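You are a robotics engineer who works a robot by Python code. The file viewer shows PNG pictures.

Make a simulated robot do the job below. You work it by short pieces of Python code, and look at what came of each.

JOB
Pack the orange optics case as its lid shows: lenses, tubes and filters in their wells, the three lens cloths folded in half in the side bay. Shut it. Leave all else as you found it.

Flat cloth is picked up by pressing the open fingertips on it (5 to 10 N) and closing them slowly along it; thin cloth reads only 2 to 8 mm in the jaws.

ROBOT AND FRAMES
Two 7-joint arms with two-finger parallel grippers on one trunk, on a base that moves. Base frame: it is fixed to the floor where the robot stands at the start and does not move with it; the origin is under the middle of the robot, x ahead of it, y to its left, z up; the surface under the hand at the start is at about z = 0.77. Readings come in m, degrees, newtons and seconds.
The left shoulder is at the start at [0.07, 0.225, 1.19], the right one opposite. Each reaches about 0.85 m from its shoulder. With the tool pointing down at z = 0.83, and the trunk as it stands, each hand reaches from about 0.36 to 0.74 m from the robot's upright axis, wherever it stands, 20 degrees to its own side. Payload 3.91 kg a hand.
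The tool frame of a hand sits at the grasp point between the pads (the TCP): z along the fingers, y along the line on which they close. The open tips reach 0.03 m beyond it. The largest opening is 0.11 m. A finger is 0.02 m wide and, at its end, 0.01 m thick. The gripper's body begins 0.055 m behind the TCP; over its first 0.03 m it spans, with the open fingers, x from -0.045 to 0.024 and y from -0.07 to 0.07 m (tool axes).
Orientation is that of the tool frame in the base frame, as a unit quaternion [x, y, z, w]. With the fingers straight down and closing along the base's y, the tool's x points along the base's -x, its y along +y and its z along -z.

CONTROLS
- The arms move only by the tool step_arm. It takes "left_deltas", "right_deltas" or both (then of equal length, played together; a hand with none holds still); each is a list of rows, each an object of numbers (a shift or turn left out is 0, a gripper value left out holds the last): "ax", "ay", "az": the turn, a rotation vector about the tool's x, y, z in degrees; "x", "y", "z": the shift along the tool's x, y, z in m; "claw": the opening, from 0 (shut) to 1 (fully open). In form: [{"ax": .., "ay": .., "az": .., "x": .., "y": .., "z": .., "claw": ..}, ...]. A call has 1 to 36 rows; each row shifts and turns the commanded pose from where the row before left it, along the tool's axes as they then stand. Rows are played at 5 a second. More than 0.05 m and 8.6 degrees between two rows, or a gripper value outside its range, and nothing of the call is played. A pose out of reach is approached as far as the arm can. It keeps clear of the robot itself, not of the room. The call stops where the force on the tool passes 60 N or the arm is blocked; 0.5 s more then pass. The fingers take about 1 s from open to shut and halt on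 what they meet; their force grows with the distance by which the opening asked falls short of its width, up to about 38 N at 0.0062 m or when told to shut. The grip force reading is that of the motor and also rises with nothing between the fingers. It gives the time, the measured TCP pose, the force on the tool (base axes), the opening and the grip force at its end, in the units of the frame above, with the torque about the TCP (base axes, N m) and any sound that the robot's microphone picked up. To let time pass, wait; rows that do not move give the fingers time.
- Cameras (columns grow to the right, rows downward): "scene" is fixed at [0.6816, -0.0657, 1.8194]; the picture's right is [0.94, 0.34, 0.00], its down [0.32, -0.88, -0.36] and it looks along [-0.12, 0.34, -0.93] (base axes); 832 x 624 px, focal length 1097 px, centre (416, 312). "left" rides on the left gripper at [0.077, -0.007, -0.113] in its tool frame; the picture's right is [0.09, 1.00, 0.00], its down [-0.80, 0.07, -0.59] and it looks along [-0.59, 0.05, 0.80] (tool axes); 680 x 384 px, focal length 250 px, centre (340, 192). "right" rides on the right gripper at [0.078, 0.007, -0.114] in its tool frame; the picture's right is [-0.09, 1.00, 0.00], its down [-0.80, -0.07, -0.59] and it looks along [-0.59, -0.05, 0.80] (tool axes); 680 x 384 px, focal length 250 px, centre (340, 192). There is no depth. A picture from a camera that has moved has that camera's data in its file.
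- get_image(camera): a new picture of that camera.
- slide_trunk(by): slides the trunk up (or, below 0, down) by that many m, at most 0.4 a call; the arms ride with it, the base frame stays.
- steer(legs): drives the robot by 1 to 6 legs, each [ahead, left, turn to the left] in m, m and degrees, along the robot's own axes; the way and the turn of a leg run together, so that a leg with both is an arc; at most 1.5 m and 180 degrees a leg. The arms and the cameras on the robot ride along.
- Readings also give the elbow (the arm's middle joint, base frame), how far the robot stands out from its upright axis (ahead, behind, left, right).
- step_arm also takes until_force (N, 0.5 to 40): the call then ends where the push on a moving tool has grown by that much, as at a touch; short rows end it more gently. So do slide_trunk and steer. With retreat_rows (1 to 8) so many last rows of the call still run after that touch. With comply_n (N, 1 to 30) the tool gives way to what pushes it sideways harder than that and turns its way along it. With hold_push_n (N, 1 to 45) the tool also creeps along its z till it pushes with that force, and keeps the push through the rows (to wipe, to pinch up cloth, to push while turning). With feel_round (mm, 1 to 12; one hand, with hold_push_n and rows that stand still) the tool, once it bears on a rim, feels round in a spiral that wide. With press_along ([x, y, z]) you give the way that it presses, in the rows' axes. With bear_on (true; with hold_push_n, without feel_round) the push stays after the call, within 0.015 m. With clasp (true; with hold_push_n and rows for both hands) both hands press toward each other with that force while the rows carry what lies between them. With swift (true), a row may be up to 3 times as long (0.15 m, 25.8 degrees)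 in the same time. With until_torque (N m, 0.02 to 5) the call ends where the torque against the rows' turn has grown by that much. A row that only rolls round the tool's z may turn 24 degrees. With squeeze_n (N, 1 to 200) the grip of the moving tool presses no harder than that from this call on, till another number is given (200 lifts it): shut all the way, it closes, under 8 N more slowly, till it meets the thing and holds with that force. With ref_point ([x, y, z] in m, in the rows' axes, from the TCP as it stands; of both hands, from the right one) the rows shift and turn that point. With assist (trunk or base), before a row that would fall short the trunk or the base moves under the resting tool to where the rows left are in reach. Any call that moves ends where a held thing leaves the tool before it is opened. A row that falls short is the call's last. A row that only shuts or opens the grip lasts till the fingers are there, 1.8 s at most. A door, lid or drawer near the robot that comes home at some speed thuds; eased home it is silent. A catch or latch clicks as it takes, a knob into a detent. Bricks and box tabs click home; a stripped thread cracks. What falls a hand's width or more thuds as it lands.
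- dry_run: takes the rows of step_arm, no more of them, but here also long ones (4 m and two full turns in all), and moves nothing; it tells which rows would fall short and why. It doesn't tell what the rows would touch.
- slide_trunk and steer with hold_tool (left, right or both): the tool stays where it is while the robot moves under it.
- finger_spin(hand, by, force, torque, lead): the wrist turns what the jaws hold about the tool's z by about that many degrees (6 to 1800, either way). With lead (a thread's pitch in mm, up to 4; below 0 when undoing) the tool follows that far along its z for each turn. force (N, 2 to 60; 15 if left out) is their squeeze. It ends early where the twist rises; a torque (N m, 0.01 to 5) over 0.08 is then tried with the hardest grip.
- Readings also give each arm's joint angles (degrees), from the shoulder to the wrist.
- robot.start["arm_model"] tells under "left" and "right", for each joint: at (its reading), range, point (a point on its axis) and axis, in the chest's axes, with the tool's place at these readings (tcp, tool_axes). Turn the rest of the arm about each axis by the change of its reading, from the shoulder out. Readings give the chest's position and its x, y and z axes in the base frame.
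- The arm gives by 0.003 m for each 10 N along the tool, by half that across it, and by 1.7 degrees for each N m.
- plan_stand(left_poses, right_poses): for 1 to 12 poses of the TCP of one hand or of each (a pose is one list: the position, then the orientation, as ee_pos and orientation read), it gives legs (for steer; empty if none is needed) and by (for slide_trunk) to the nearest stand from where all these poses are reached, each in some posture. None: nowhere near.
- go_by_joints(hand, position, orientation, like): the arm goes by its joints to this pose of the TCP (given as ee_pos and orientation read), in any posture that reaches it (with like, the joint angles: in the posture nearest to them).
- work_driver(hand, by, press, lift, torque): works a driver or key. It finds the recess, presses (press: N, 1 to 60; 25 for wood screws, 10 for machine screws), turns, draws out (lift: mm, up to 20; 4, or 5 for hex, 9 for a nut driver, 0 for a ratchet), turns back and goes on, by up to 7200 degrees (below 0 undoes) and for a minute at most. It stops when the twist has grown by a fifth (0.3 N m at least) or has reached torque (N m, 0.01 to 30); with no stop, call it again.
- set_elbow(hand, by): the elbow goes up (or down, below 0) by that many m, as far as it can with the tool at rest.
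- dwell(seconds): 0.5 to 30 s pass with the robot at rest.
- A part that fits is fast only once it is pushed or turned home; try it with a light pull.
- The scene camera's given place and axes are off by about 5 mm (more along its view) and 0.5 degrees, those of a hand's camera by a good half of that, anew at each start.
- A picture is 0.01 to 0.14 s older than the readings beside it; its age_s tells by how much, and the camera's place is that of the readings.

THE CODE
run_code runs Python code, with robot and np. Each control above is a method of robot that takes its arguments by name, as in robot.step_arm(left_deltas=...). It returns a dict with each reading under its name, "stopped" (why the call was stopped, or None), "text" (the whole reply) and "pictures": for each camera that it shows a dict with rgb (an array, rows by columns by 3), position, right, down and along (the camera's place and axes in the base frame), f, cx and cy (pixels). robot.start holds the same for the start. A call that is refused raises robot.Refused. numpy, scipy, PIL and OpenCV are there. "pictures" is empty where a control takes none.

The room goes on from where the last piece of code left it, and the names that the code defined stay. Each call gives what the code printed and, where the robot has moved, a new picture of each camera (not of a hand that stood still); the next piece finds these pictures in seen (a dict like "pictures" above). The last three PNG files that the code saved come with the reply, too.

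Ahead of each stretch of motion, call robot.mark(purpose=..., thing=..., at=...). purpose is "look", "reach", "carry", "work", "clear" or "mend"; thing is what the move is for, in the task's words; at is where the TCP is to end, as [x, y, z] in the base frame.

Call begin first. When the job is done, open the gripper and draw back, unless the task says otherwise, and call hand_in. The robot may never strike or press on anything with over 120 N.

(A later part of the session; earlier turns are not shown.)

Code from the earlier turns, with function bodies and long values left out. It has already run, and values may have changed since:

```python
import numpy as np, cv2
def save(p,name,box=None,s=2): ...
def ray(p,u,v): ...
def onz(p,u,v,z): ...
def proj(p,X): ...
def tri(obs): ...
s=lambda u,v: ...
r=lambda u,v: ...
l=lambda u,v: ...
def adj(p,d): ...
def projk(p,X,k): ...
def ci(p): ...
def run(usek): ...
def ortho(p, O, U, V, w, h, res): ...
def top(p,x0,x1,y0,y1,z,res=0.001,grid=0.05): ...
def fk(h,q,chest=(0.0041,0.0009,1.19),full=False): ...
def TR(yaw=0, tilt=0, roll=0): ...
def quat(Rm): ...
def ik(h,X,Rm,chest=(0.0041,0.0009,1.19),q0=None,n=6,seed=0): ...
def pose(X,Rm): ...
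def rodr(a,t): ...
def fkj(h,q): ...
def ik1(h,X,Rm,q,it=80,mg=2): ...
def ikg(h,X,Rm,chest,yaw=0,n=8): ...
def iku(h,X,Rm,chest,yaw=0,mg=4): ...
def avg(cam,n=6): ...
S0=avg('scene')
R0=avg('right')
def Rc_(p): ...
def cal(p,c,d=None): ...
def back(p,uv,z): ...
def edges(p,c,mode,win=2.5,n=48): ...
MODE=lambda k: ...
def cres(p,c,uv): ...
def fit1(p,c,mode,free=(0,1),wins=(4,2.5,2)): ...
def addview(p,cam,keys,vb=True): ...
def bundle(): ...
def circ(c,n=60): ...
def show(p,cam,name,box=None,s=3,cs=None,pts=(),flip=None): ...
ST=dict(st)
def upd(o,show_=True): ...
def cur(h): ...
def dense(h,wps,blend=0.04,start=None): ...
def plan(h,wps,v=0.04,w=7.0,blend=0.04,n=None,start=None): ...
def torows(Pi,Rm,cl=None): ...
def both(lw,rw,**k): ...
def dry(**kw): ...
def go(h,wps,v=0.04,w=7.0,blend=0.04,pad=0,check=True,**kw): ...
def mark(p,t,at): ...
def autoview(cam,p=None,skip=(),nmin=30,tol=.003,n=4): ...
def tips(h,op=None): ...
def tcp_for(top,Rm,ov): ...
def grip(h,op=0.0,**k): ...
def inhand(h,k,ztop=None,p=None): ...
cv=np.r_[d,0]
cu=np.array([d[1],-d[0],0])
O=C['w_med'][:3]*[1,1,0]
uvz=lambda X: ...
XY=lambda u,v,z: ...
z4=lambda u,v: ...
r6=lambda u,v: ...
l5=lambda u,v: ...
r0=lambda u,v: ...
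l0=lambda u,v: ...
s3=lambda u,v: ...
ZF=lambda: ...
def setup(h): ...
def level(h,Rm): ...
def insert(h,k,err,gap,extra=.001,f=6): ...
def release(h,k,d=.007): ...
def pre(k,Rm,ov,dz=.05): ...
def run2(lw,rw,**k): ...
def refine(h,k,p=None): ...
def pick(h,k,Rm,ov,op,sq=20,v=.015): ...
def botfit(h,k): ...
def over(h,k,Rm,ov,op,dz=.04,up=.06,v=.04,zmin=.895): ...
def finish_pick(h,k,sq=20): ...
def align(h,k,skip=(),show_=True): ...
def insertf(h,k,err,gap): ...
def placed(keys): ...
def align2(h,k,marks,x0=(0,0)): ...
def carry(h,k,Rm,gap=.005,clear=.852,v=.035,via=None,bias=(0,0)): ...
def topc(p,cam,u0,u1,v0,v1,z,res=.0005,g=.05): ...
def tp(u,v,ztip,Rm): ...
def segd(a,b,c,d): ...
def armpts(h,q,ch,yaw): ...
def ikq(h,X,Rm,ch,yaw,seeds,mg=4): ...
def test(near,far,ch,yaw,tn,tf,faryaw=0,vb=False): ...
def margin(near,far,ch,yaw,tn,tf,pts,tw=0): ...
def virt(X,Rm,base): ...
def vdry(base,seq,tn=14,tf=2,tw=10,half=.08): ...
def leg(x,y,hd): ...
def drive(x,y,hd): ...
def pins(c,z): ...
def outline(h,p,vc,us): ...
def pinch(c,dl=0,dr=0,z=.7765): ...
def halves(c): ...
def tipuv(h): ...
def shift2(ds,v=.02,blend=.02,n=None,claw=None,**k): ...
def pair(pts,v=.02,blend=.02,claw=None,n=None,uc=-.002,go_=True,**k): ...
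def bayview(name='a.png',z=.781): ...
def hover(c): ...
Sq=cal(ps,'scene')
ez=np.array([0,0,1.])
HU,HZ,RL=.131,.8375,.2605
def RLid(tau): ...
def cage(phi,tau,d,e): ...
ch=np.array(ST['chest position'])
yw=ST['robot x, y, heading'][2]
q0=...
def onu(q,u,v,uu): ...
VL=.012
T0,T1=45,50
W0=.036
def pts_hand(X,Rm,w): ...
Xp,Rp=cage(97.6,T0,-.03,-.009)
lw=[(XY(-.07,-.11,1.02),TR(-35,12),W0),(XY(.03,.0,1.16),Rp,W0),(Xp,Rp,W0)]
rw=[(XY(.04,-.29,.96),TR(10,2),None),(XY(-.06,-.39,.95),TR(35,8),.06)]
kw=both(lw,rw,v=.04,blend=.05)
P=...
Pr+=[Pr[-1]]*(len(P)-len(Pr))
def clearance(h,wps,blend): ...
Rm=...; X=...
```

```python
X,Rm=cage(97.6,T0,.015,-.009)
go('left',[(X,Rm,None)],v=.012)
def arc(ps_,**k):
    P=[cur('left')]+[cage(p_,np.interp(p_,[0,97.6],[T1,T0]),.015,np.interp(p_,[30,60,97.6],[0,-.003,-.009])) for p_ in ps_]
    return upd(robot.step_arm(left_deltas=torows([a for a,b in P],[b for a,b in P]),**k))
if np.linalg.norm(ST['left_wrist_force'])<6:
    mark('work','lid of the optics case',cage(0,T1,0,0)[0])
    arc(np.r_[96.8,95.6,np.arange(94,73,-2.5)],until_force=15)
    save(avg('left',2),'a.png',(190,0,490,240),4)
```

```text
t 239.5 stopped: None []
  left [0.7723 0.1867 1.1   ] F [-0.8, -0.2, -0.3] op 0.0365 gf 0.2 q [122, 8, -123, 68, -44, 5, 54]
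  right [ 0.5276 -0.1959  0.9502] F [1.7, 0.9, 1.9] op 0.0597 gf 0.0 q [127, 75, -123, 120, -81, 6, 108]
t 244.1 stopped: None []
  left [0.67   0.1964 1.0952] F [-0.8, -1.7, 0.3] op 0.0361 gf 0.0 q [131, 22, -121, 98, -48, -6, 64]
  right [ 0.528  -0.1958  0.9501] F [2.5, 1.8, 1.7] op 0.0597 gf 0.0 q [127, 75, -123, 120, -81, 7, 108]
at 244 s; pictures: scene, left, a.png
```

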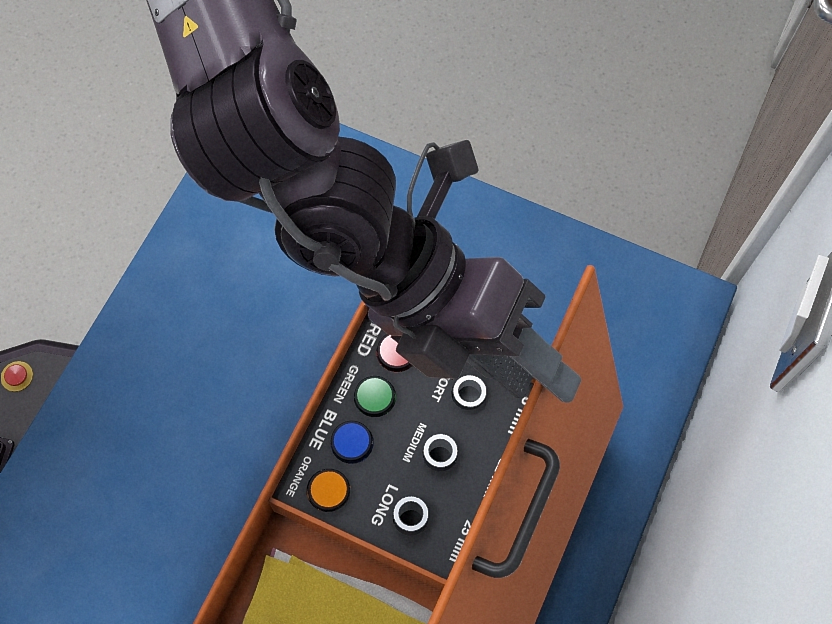

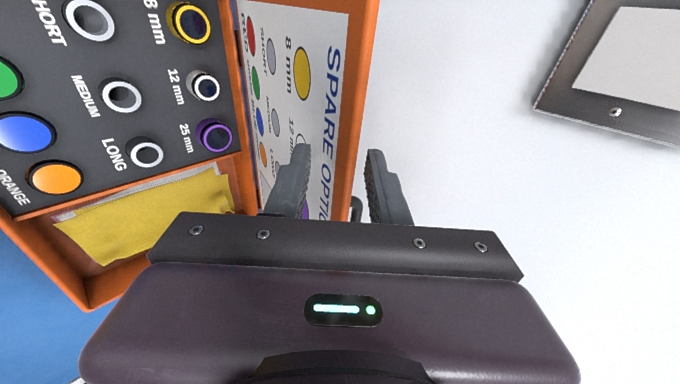

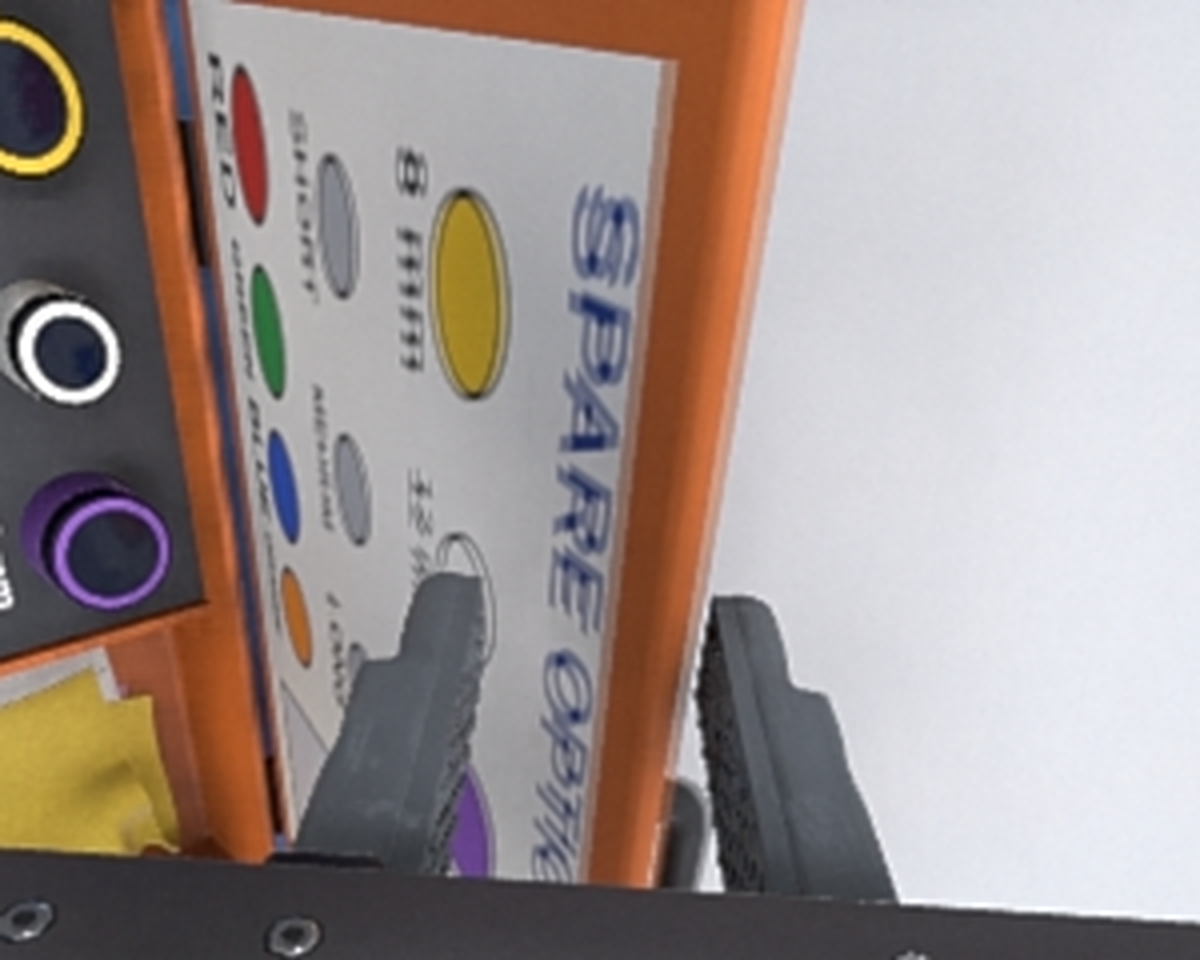

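```python
arc(np.r_[73,71,np.arange(68,16,-3),15,13.5,12.5])
pl=avg('left',1);Xc,Rc=cur('left')
show(pl,'left','a.png',(190,0,490,240),5,cs=[],pts=[XY(-.130,v,.837) for v in(-.05,VL,.05,.1)])
print(ST['text'] if 'sound' in ST['text'].lower() else 'no sound')
```

```text
t 249.5 stopped: None []
  left [0.4885 0.212  0.9056] F [-0.1, -1.4, -0.8] op 0.0365 gf 0.9 q [110, 36, -128, 134, -42, -53, 66]
  right [ 0.5279 -0.1954  0.9503] F [0.6, 0.4, 1.2] op 0.0597 gf 0.1 q [127, 75, -123, 120, -80, 7, 108]
no sound
at 250 s; pictures: scene, left, a.png
```

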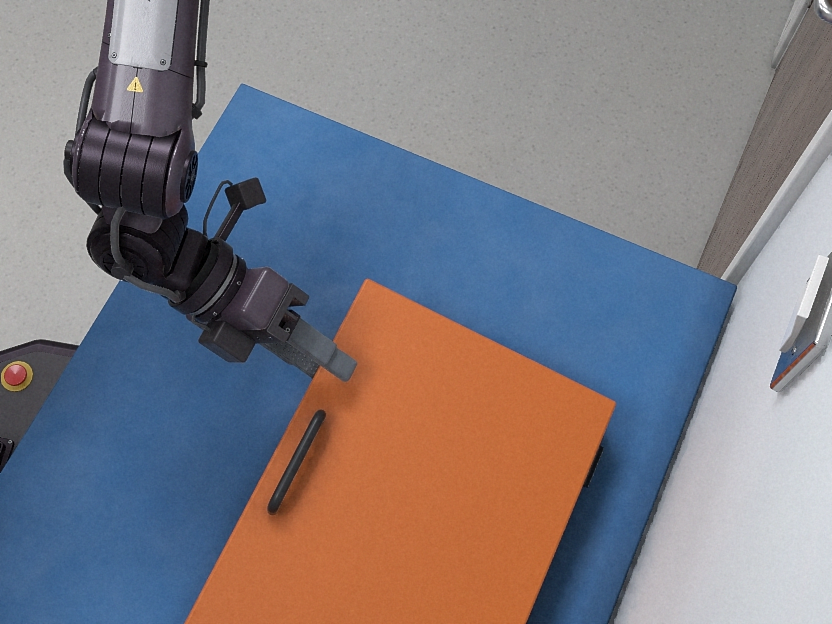

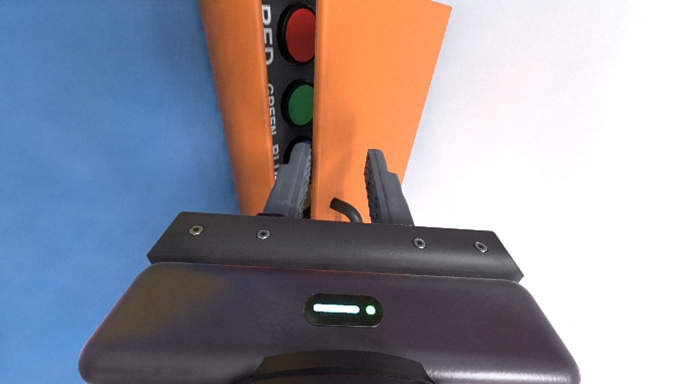

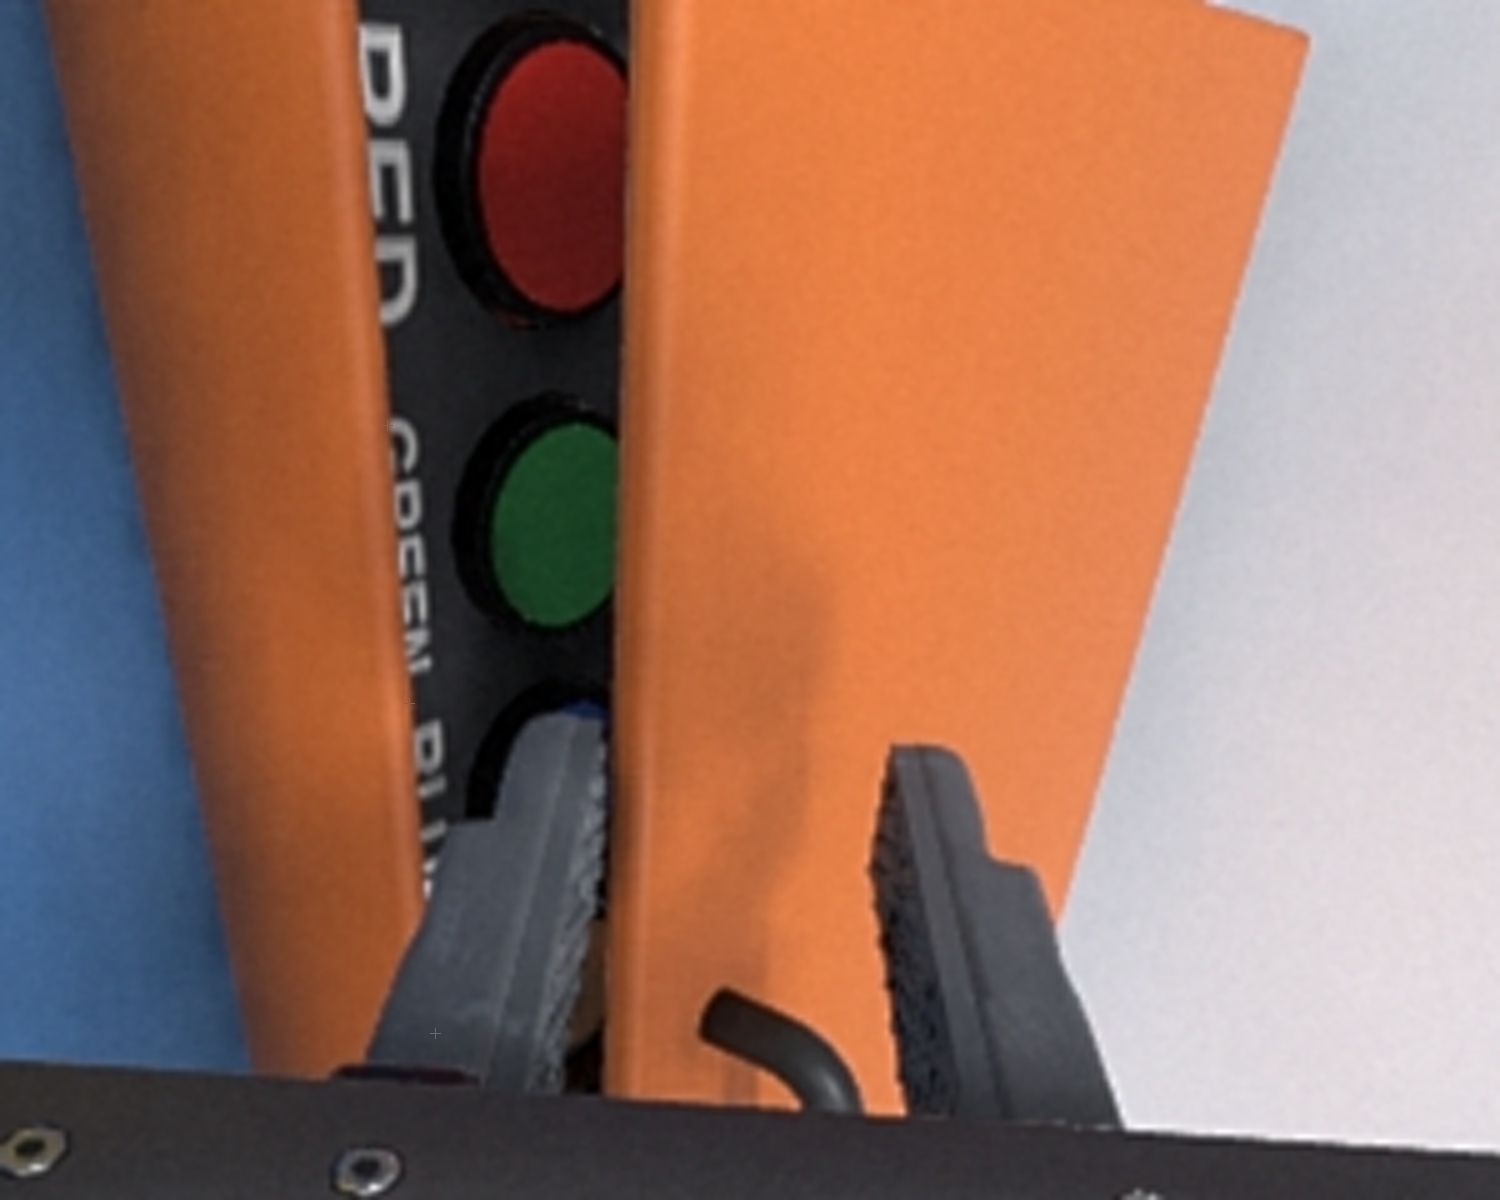

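```python
Rm=RLid(T1);f_=Rm[:,2];c_=Rm[:,1];w=ST['left_opening']
Xc,_=cur('left');print('K now',uvz(Xc+.03*f_-w/2*c_))
Pr_=XY(-.1305,VL,.8355)
fromK=lambda K:K+w/2*c_-.03*f_
go('left',[(fromK(Pr_+.016*c_-.001*f_),Rm,None),(fromK(Pr_-.009*c_-.001*f_),Rm,None)],v=.004,blend=.005)
print([l for l in ST['text'].split('\n') if ':' not in l or 'sound' in l.lower()])
save(avg('left',1),'b.png',(190,0,490,240),4)
U=lambda u,z:XY(u,VL,z)-w/2*c_-.03*f_
go('left',[(U(-.118,.848),Rm,None),(U(-.118,.836),Rm,None)],v=.003,blend=.004,until_force=8)
Xc,_=cur('left');print('upper tip',uvz(Xc+.03*f_+w/2*c_));print(ST['text'][:300])
save(avg('left',2),'a.png',(190,0,490,240),4)
```

```text
K now [-0.1231  0.0123  0.8723]
t 252.6 stopped: None []
  left [0.4847 0.212  0.8755] F [13.9, -0.7, 24.0] op 0.0327 gf 0.1 q [101, 41, -132, 132, -22, -62, 44]
  right [ 0.5281 -0.1959  0.9498] F [-0.1, 0.0, 1.1] op 0.0597 gf 0.0 q [127, 75, -123, 120, -81, 7, 108]
[]
t 253.9 stopped: stopped in row 4 (left hand): the force on the tool changed by as much as was asked; the commanded pose now lies on the row's line, as far along as the tool got []
  left [0.4849 0.212  0.8769] F [0.3, -2.2, 4.5] op 0.0357 gf 0.0 q [101, 40, -133, 132, -19, -63, 43]
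  right [ 0.5276 -0.1955  0.9507] F [0.7, 0.2, 1.3] op 0.0597 gf 0.0 q [127, 75, -123, 120, -81, 7, 108]
upper tip [-0.1032  0.012   0.8716]
time: 253.9
left_ee_pos: [0.4849, 0.212, 0.8769]
left_orientation: [0.657, 0.606, 0.304, 0.329]
left_wrist_force: [0.3, -2.2, 4.5]
left_moment: [-0.08, -0.23, -0.05]
left_opening: 0.0357
left_gripper_force: 0.0
left_joint angles: [101.3, 40.3, -133.0, 132.3, -19.1, -62.6, 42.9]
left_elbow: [0.291, 0
at 254 s; pictures: scene, left, b.png, a.png
```

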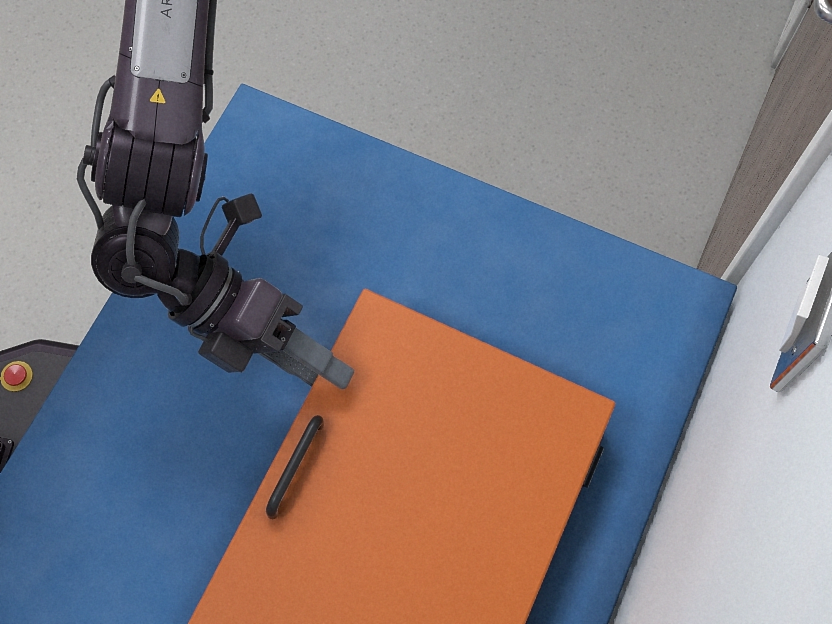

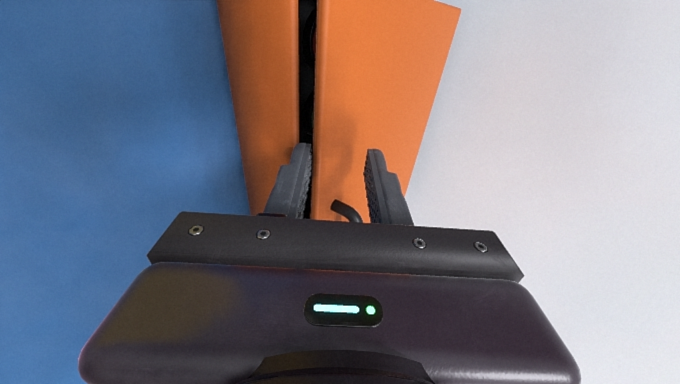

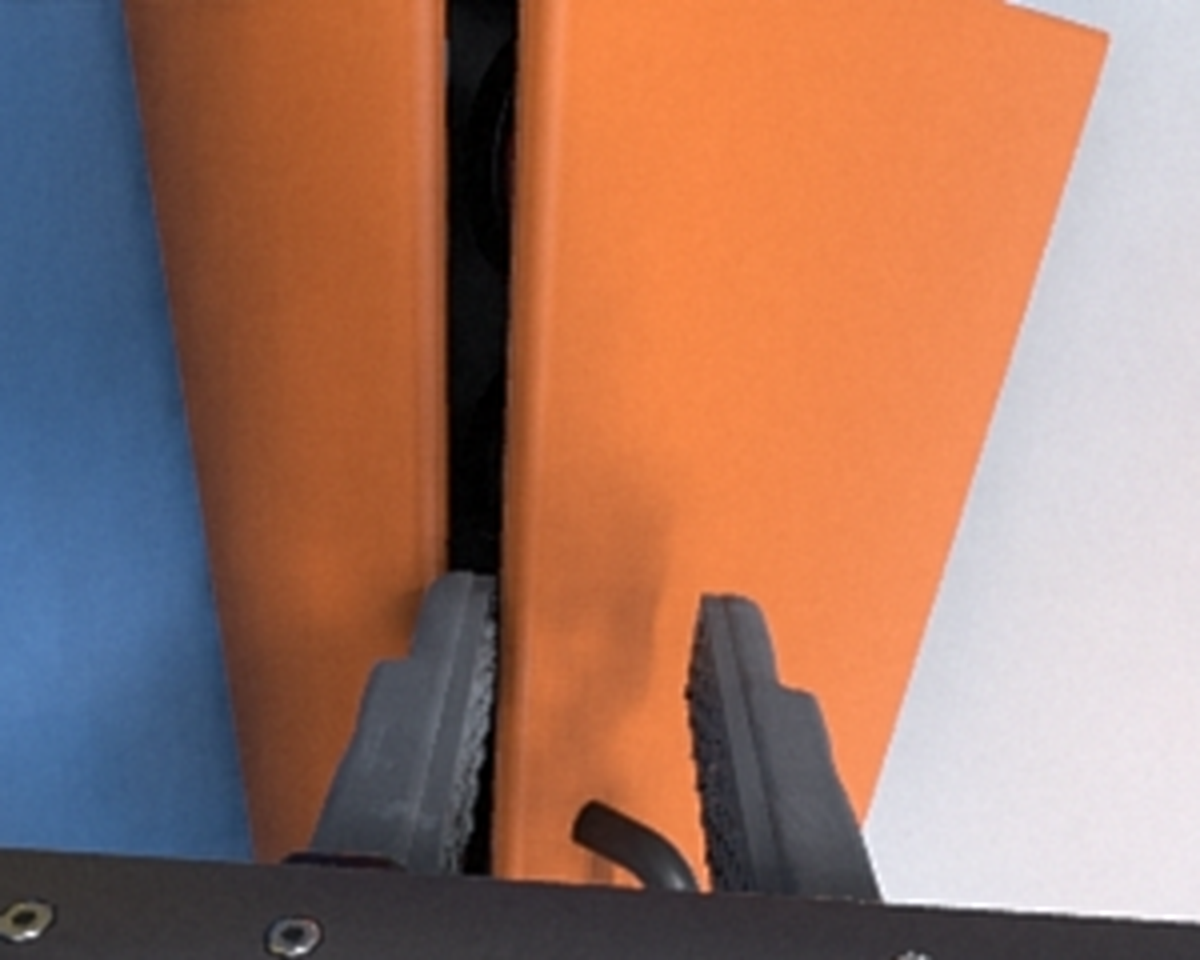

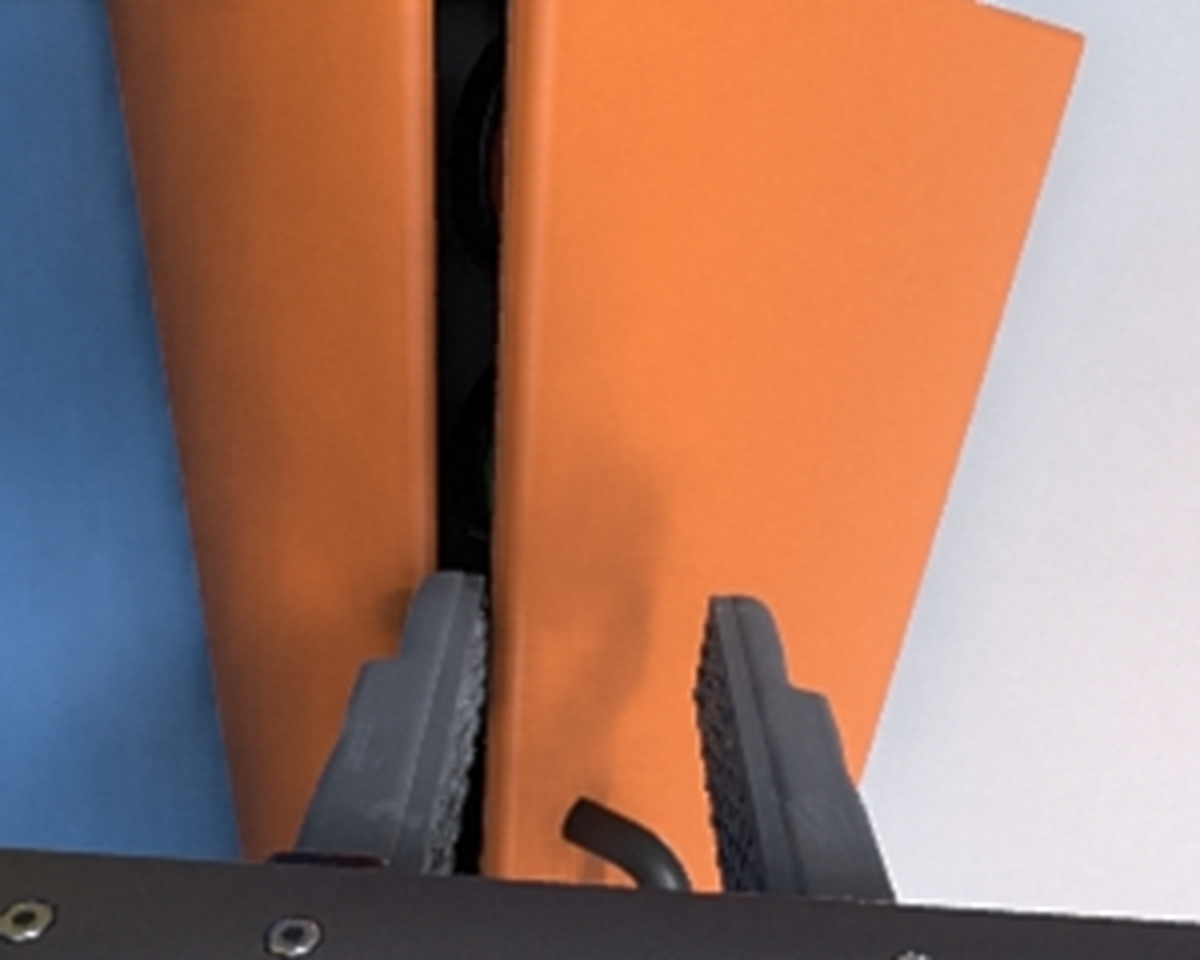

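```python
Xc,_=cur('left');mark('mend','lid of the optics case',Xc-.004*f_-.02*c_)
go('left',[(Xc-.004*f_+.001*c_,Rm,None),(Xc-.0042*f_-.019*c_,Rm,None)],v=.003,blend=.001,until_force=10)
Xc,_=cur('left');print('K',uvz(Xc+.03*f_-w/2*c_),'upper tip',uvz(Xc+.03*f_+w/2*c_));print([l for l in ST['text'].split('\n') if ':' not in l or 'sound' in l.lower() or 'heard' in l.lower()])
save(avg('left',2),'a.png',(190,0,490,240),4)
```

```text
t 256.3 stopped: None ['heard: thud']
  left [0.4689 0.2142 0.8627] F [-1.1, -1.1, 0.1] op 0.0361 gf 0.1 q [98, 42, -131, 133, -23, -62, 44]
  right [ 0.5279 -0.1953  0.9504] F [0.9, 0.1, 1.2] op 0.0597 gf 0.0 q [127, 75, -123, 120, -81, 7, 108]
K [-0.1428  0.0128  0.8294] upper tip [-0.1194  0.0128  0.8574]
['heard: thud']
at 256 s; pictures: scene, left, a.png
```

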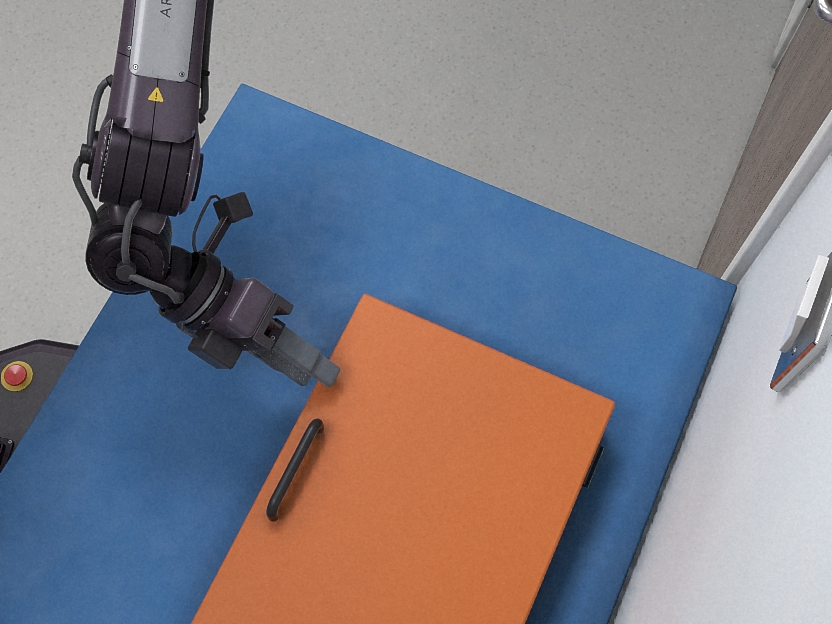

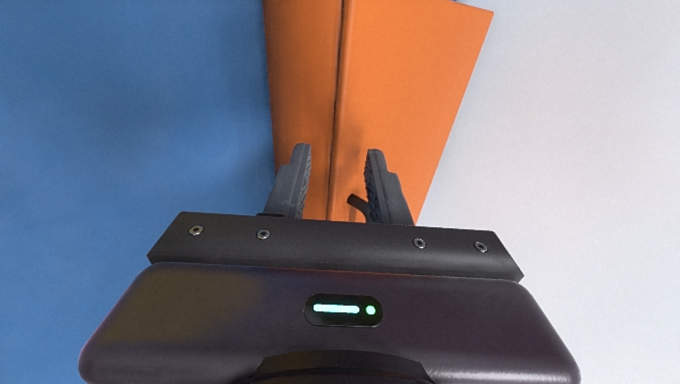

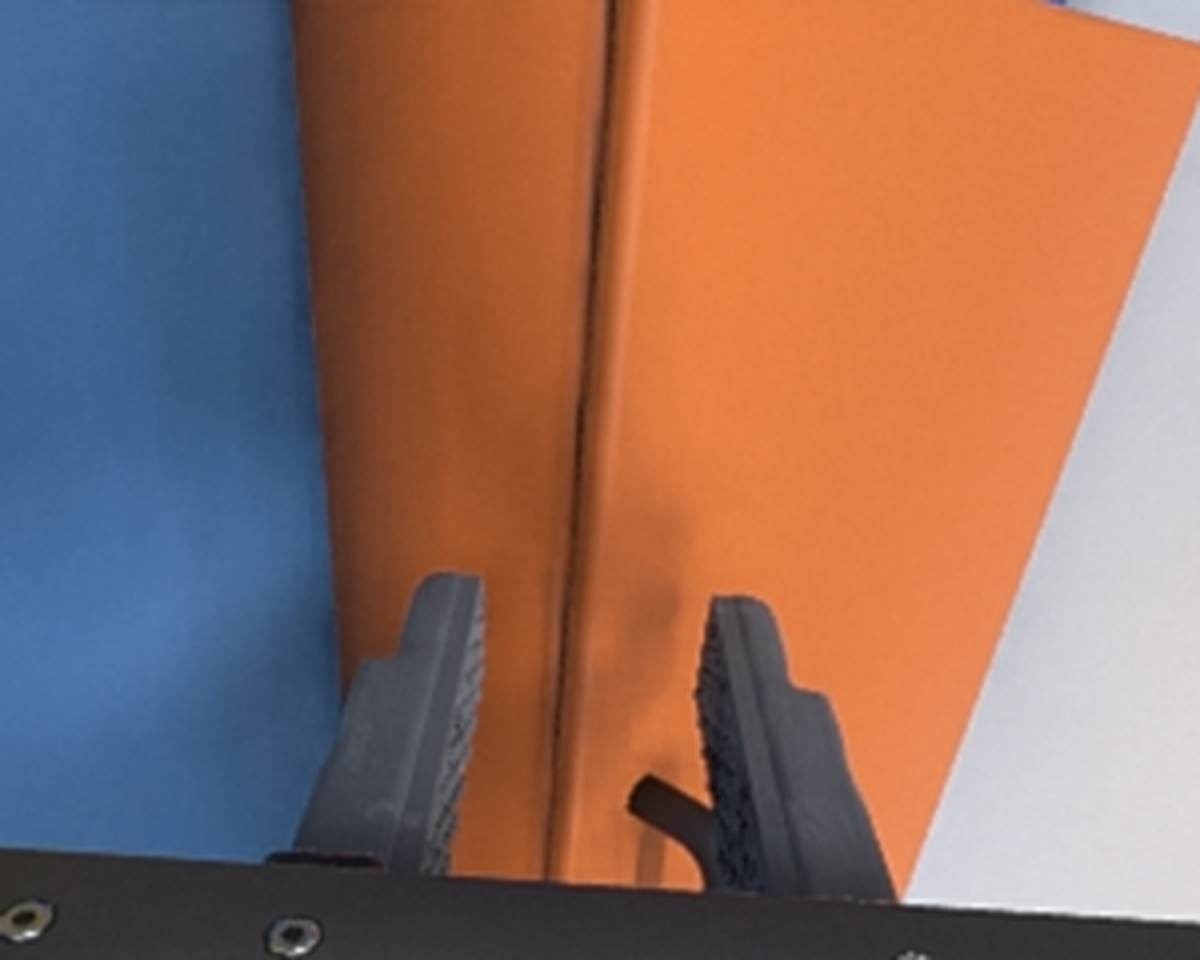

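```python
before=avg('scene',3)
Xc,_=cur('left');mark('work','lid of the optics case',Xc-[0,0,.015])
go('left',[(Xc-[0,0,.021],Rm,None)],v=.003,until_force=7)
Xc,_=cur('left');print('upper tip',uvz(Xc+.03*f_+w/2*c_))
after=avg('scene',3)
save(avg('left',2),'a.png',(190,0,490,240),4)
save(np.hstack([before['rgb'][270:330,335:395],after['rgb'][270:330,335:395]]),'b.png',s=8)
```

```text
t 258.4 stopped: stopped in row 8 (left hand): the force on the tool changed by as much as was asked; the commanded pose now lies on the row's line, as far along as the tool got []
  left [0.4689 0.2138 0.8497] F [0.1, -1.2, 2.7] op 0.0365 gf 1.2 q [96, 41, -134, 131, -14, -63, 37]
  right [ 0.5278 -0.1954  0.9502] F [0.9, -0.3, 1.3] op 0.0597 gf 0.1 q [127, 75, -123, 120, -80, 6, 108]
upper tip [-0.1193  0.0124  0.8444]
at 258 s; pictures: scene, left, a.png, b.png
```

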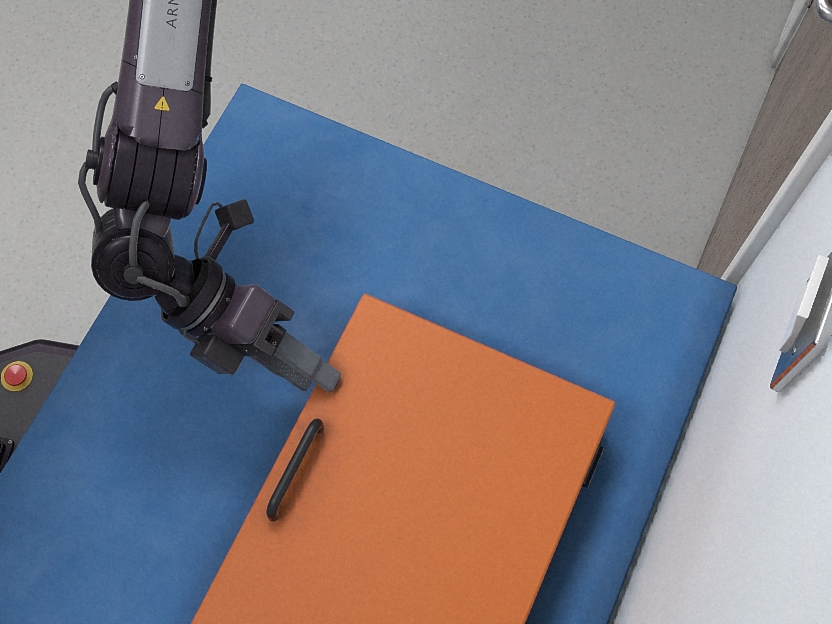

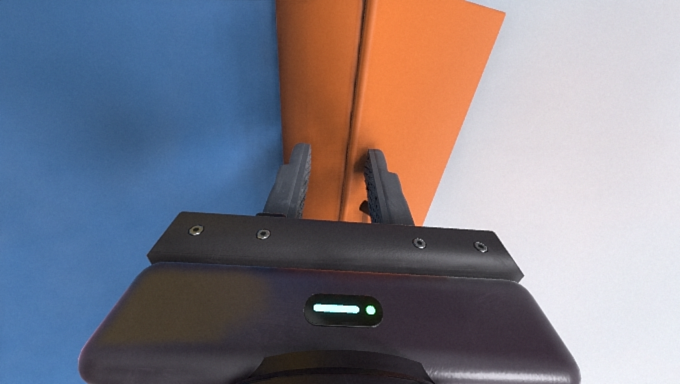

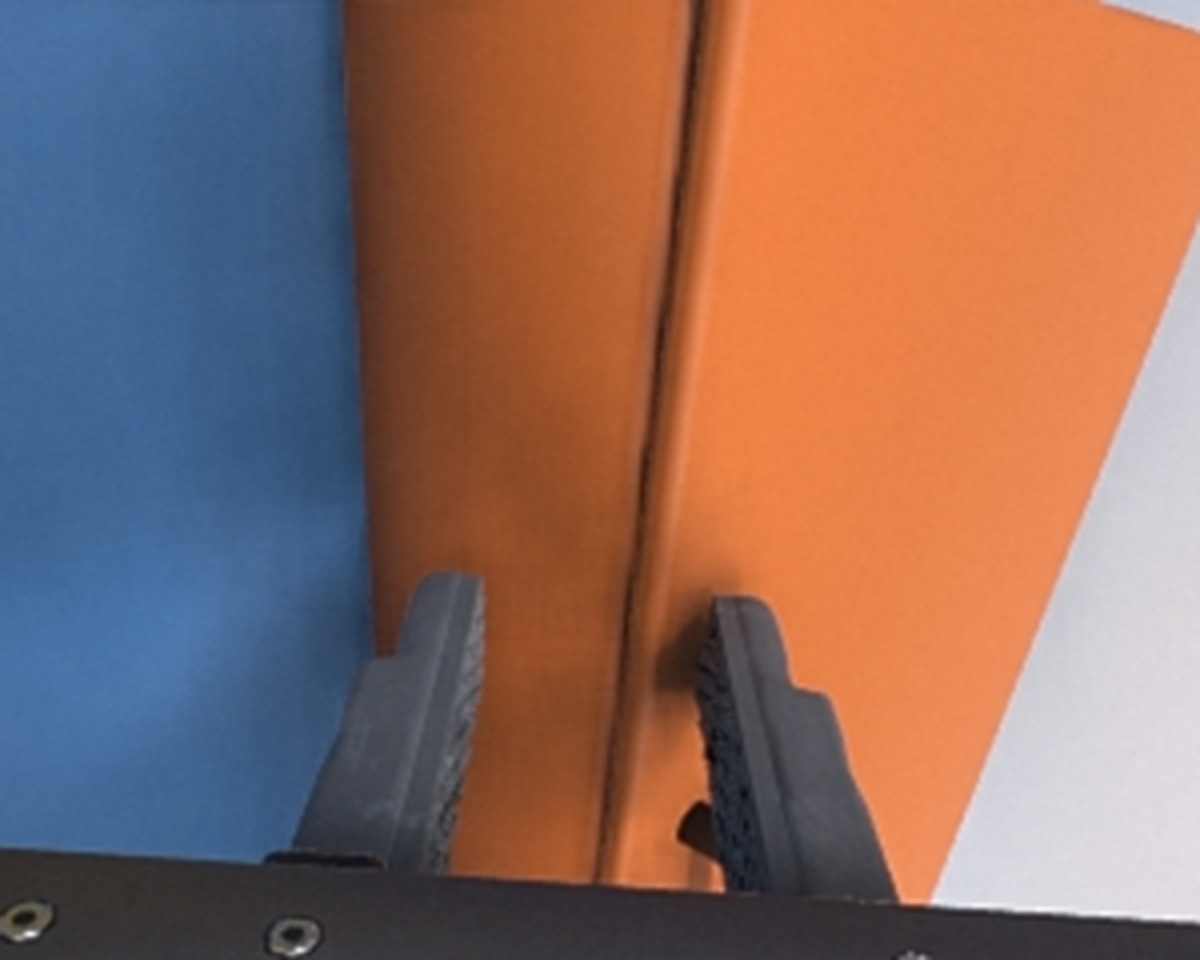

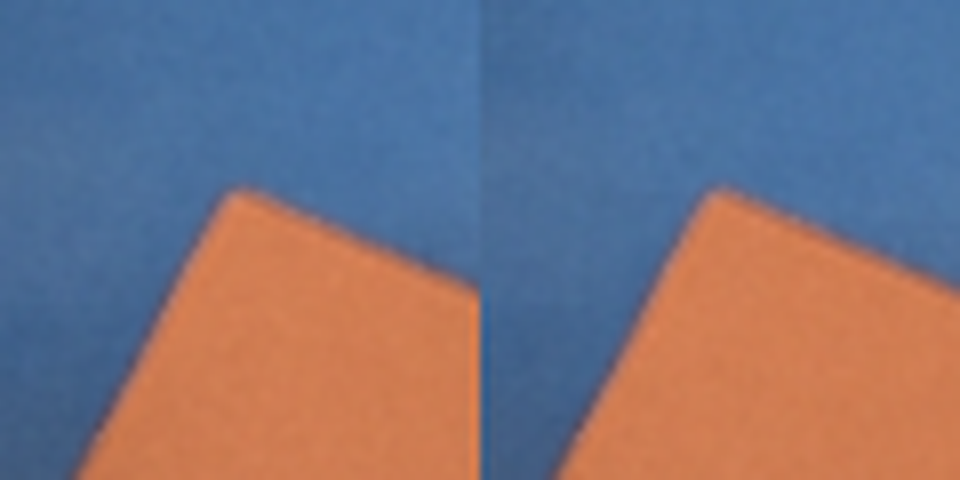

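```python
Xc,Rc2=cur('left');Xr,Rr_=cur('right')
Xe=Xc-.03*cu+.04*cv+[0,0,.14]
mark('clear','lid of the optics case',Xe)
kw=both([(Xc-.02*f_+[0,0,.03],Rc2,None),(Xe,RLid(25),.11)],[(Xr+[-.01,0,.03],Rr_,.11)],v=.025,blend=.02)
o=dry(**kw)
if 'would fall short' not in o['text']:upd(robot.step_arm(**kw))
ps=avg('scene',4);Sq=cal(ps,'scene');print(uvz(onz(Sq,364.5,293,.8444)),uvz(onz(Sq,615,401,.8444)))
im=ps['rgb'][240:410,750:832];save(np.hstack([S0['rgb'][240:410,750:832],im]),'b.png',s=4)
```

```text
every row is in reach
t 260.5 stopped: None []
  left [0.4431 0.2572 0.9895] F [0.5, -0.1, -0.7] op 0.1098 gf 0.1 q [114, 51, -100, 136, -76, -7, 70]
  right [ 0.5183 -0.1951  0.9799] F [0.8, 0.1, 3.8] op 0.1098 gf 0.1 q [134, 76, -125, 122, -84, 11, 109]
[-0.1297  0.1069  0.8444] [0.1288 0.1076 0.8444]
at 260 s; pictures: scene, right, left, b.png
```

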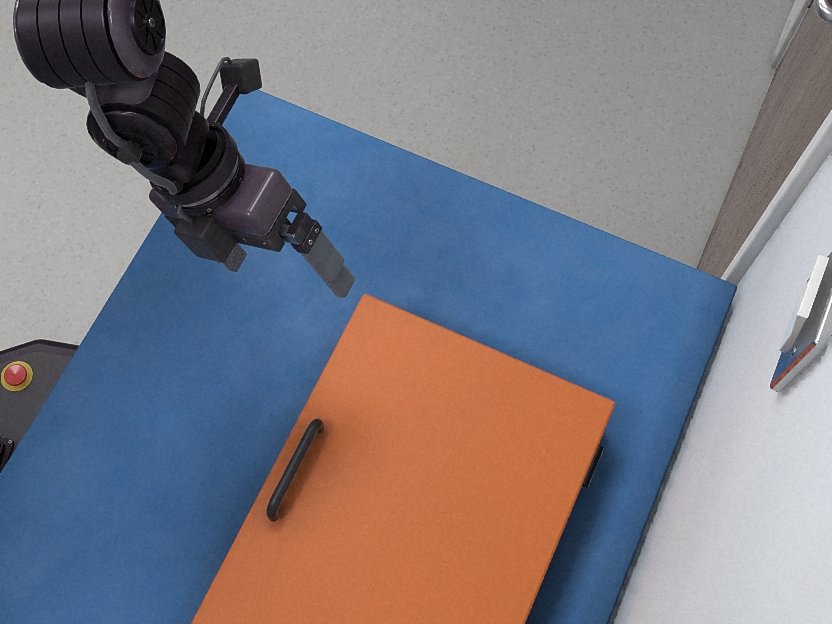

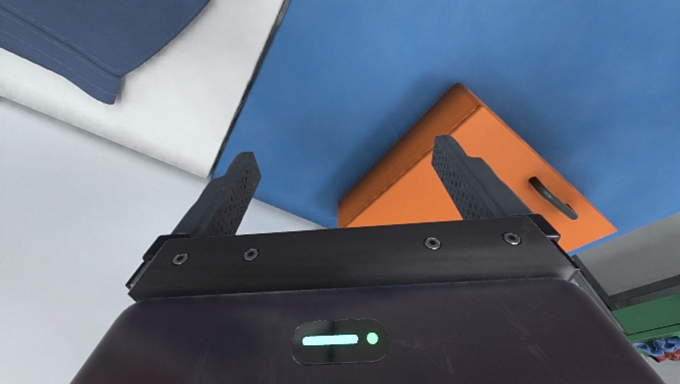

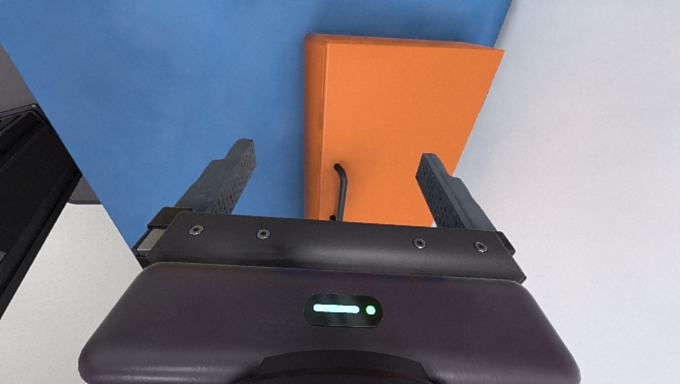

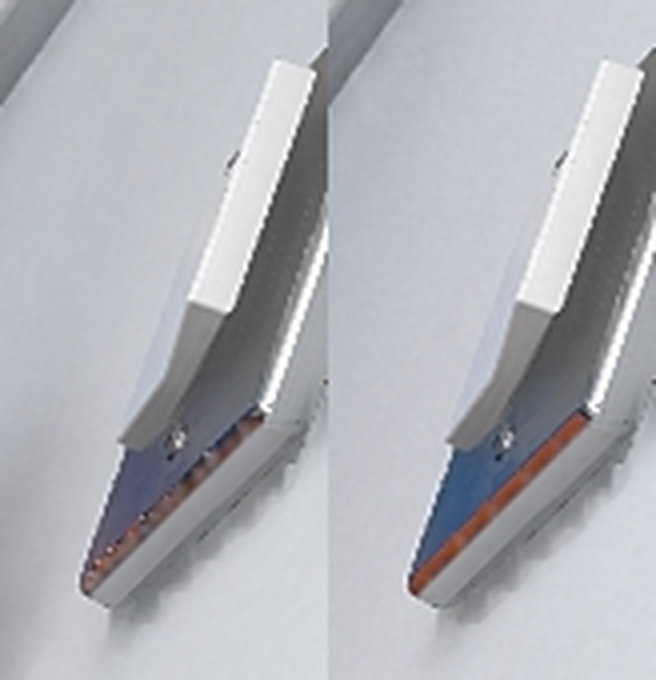

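Request:
hand_in()

```text
Handed in.
```

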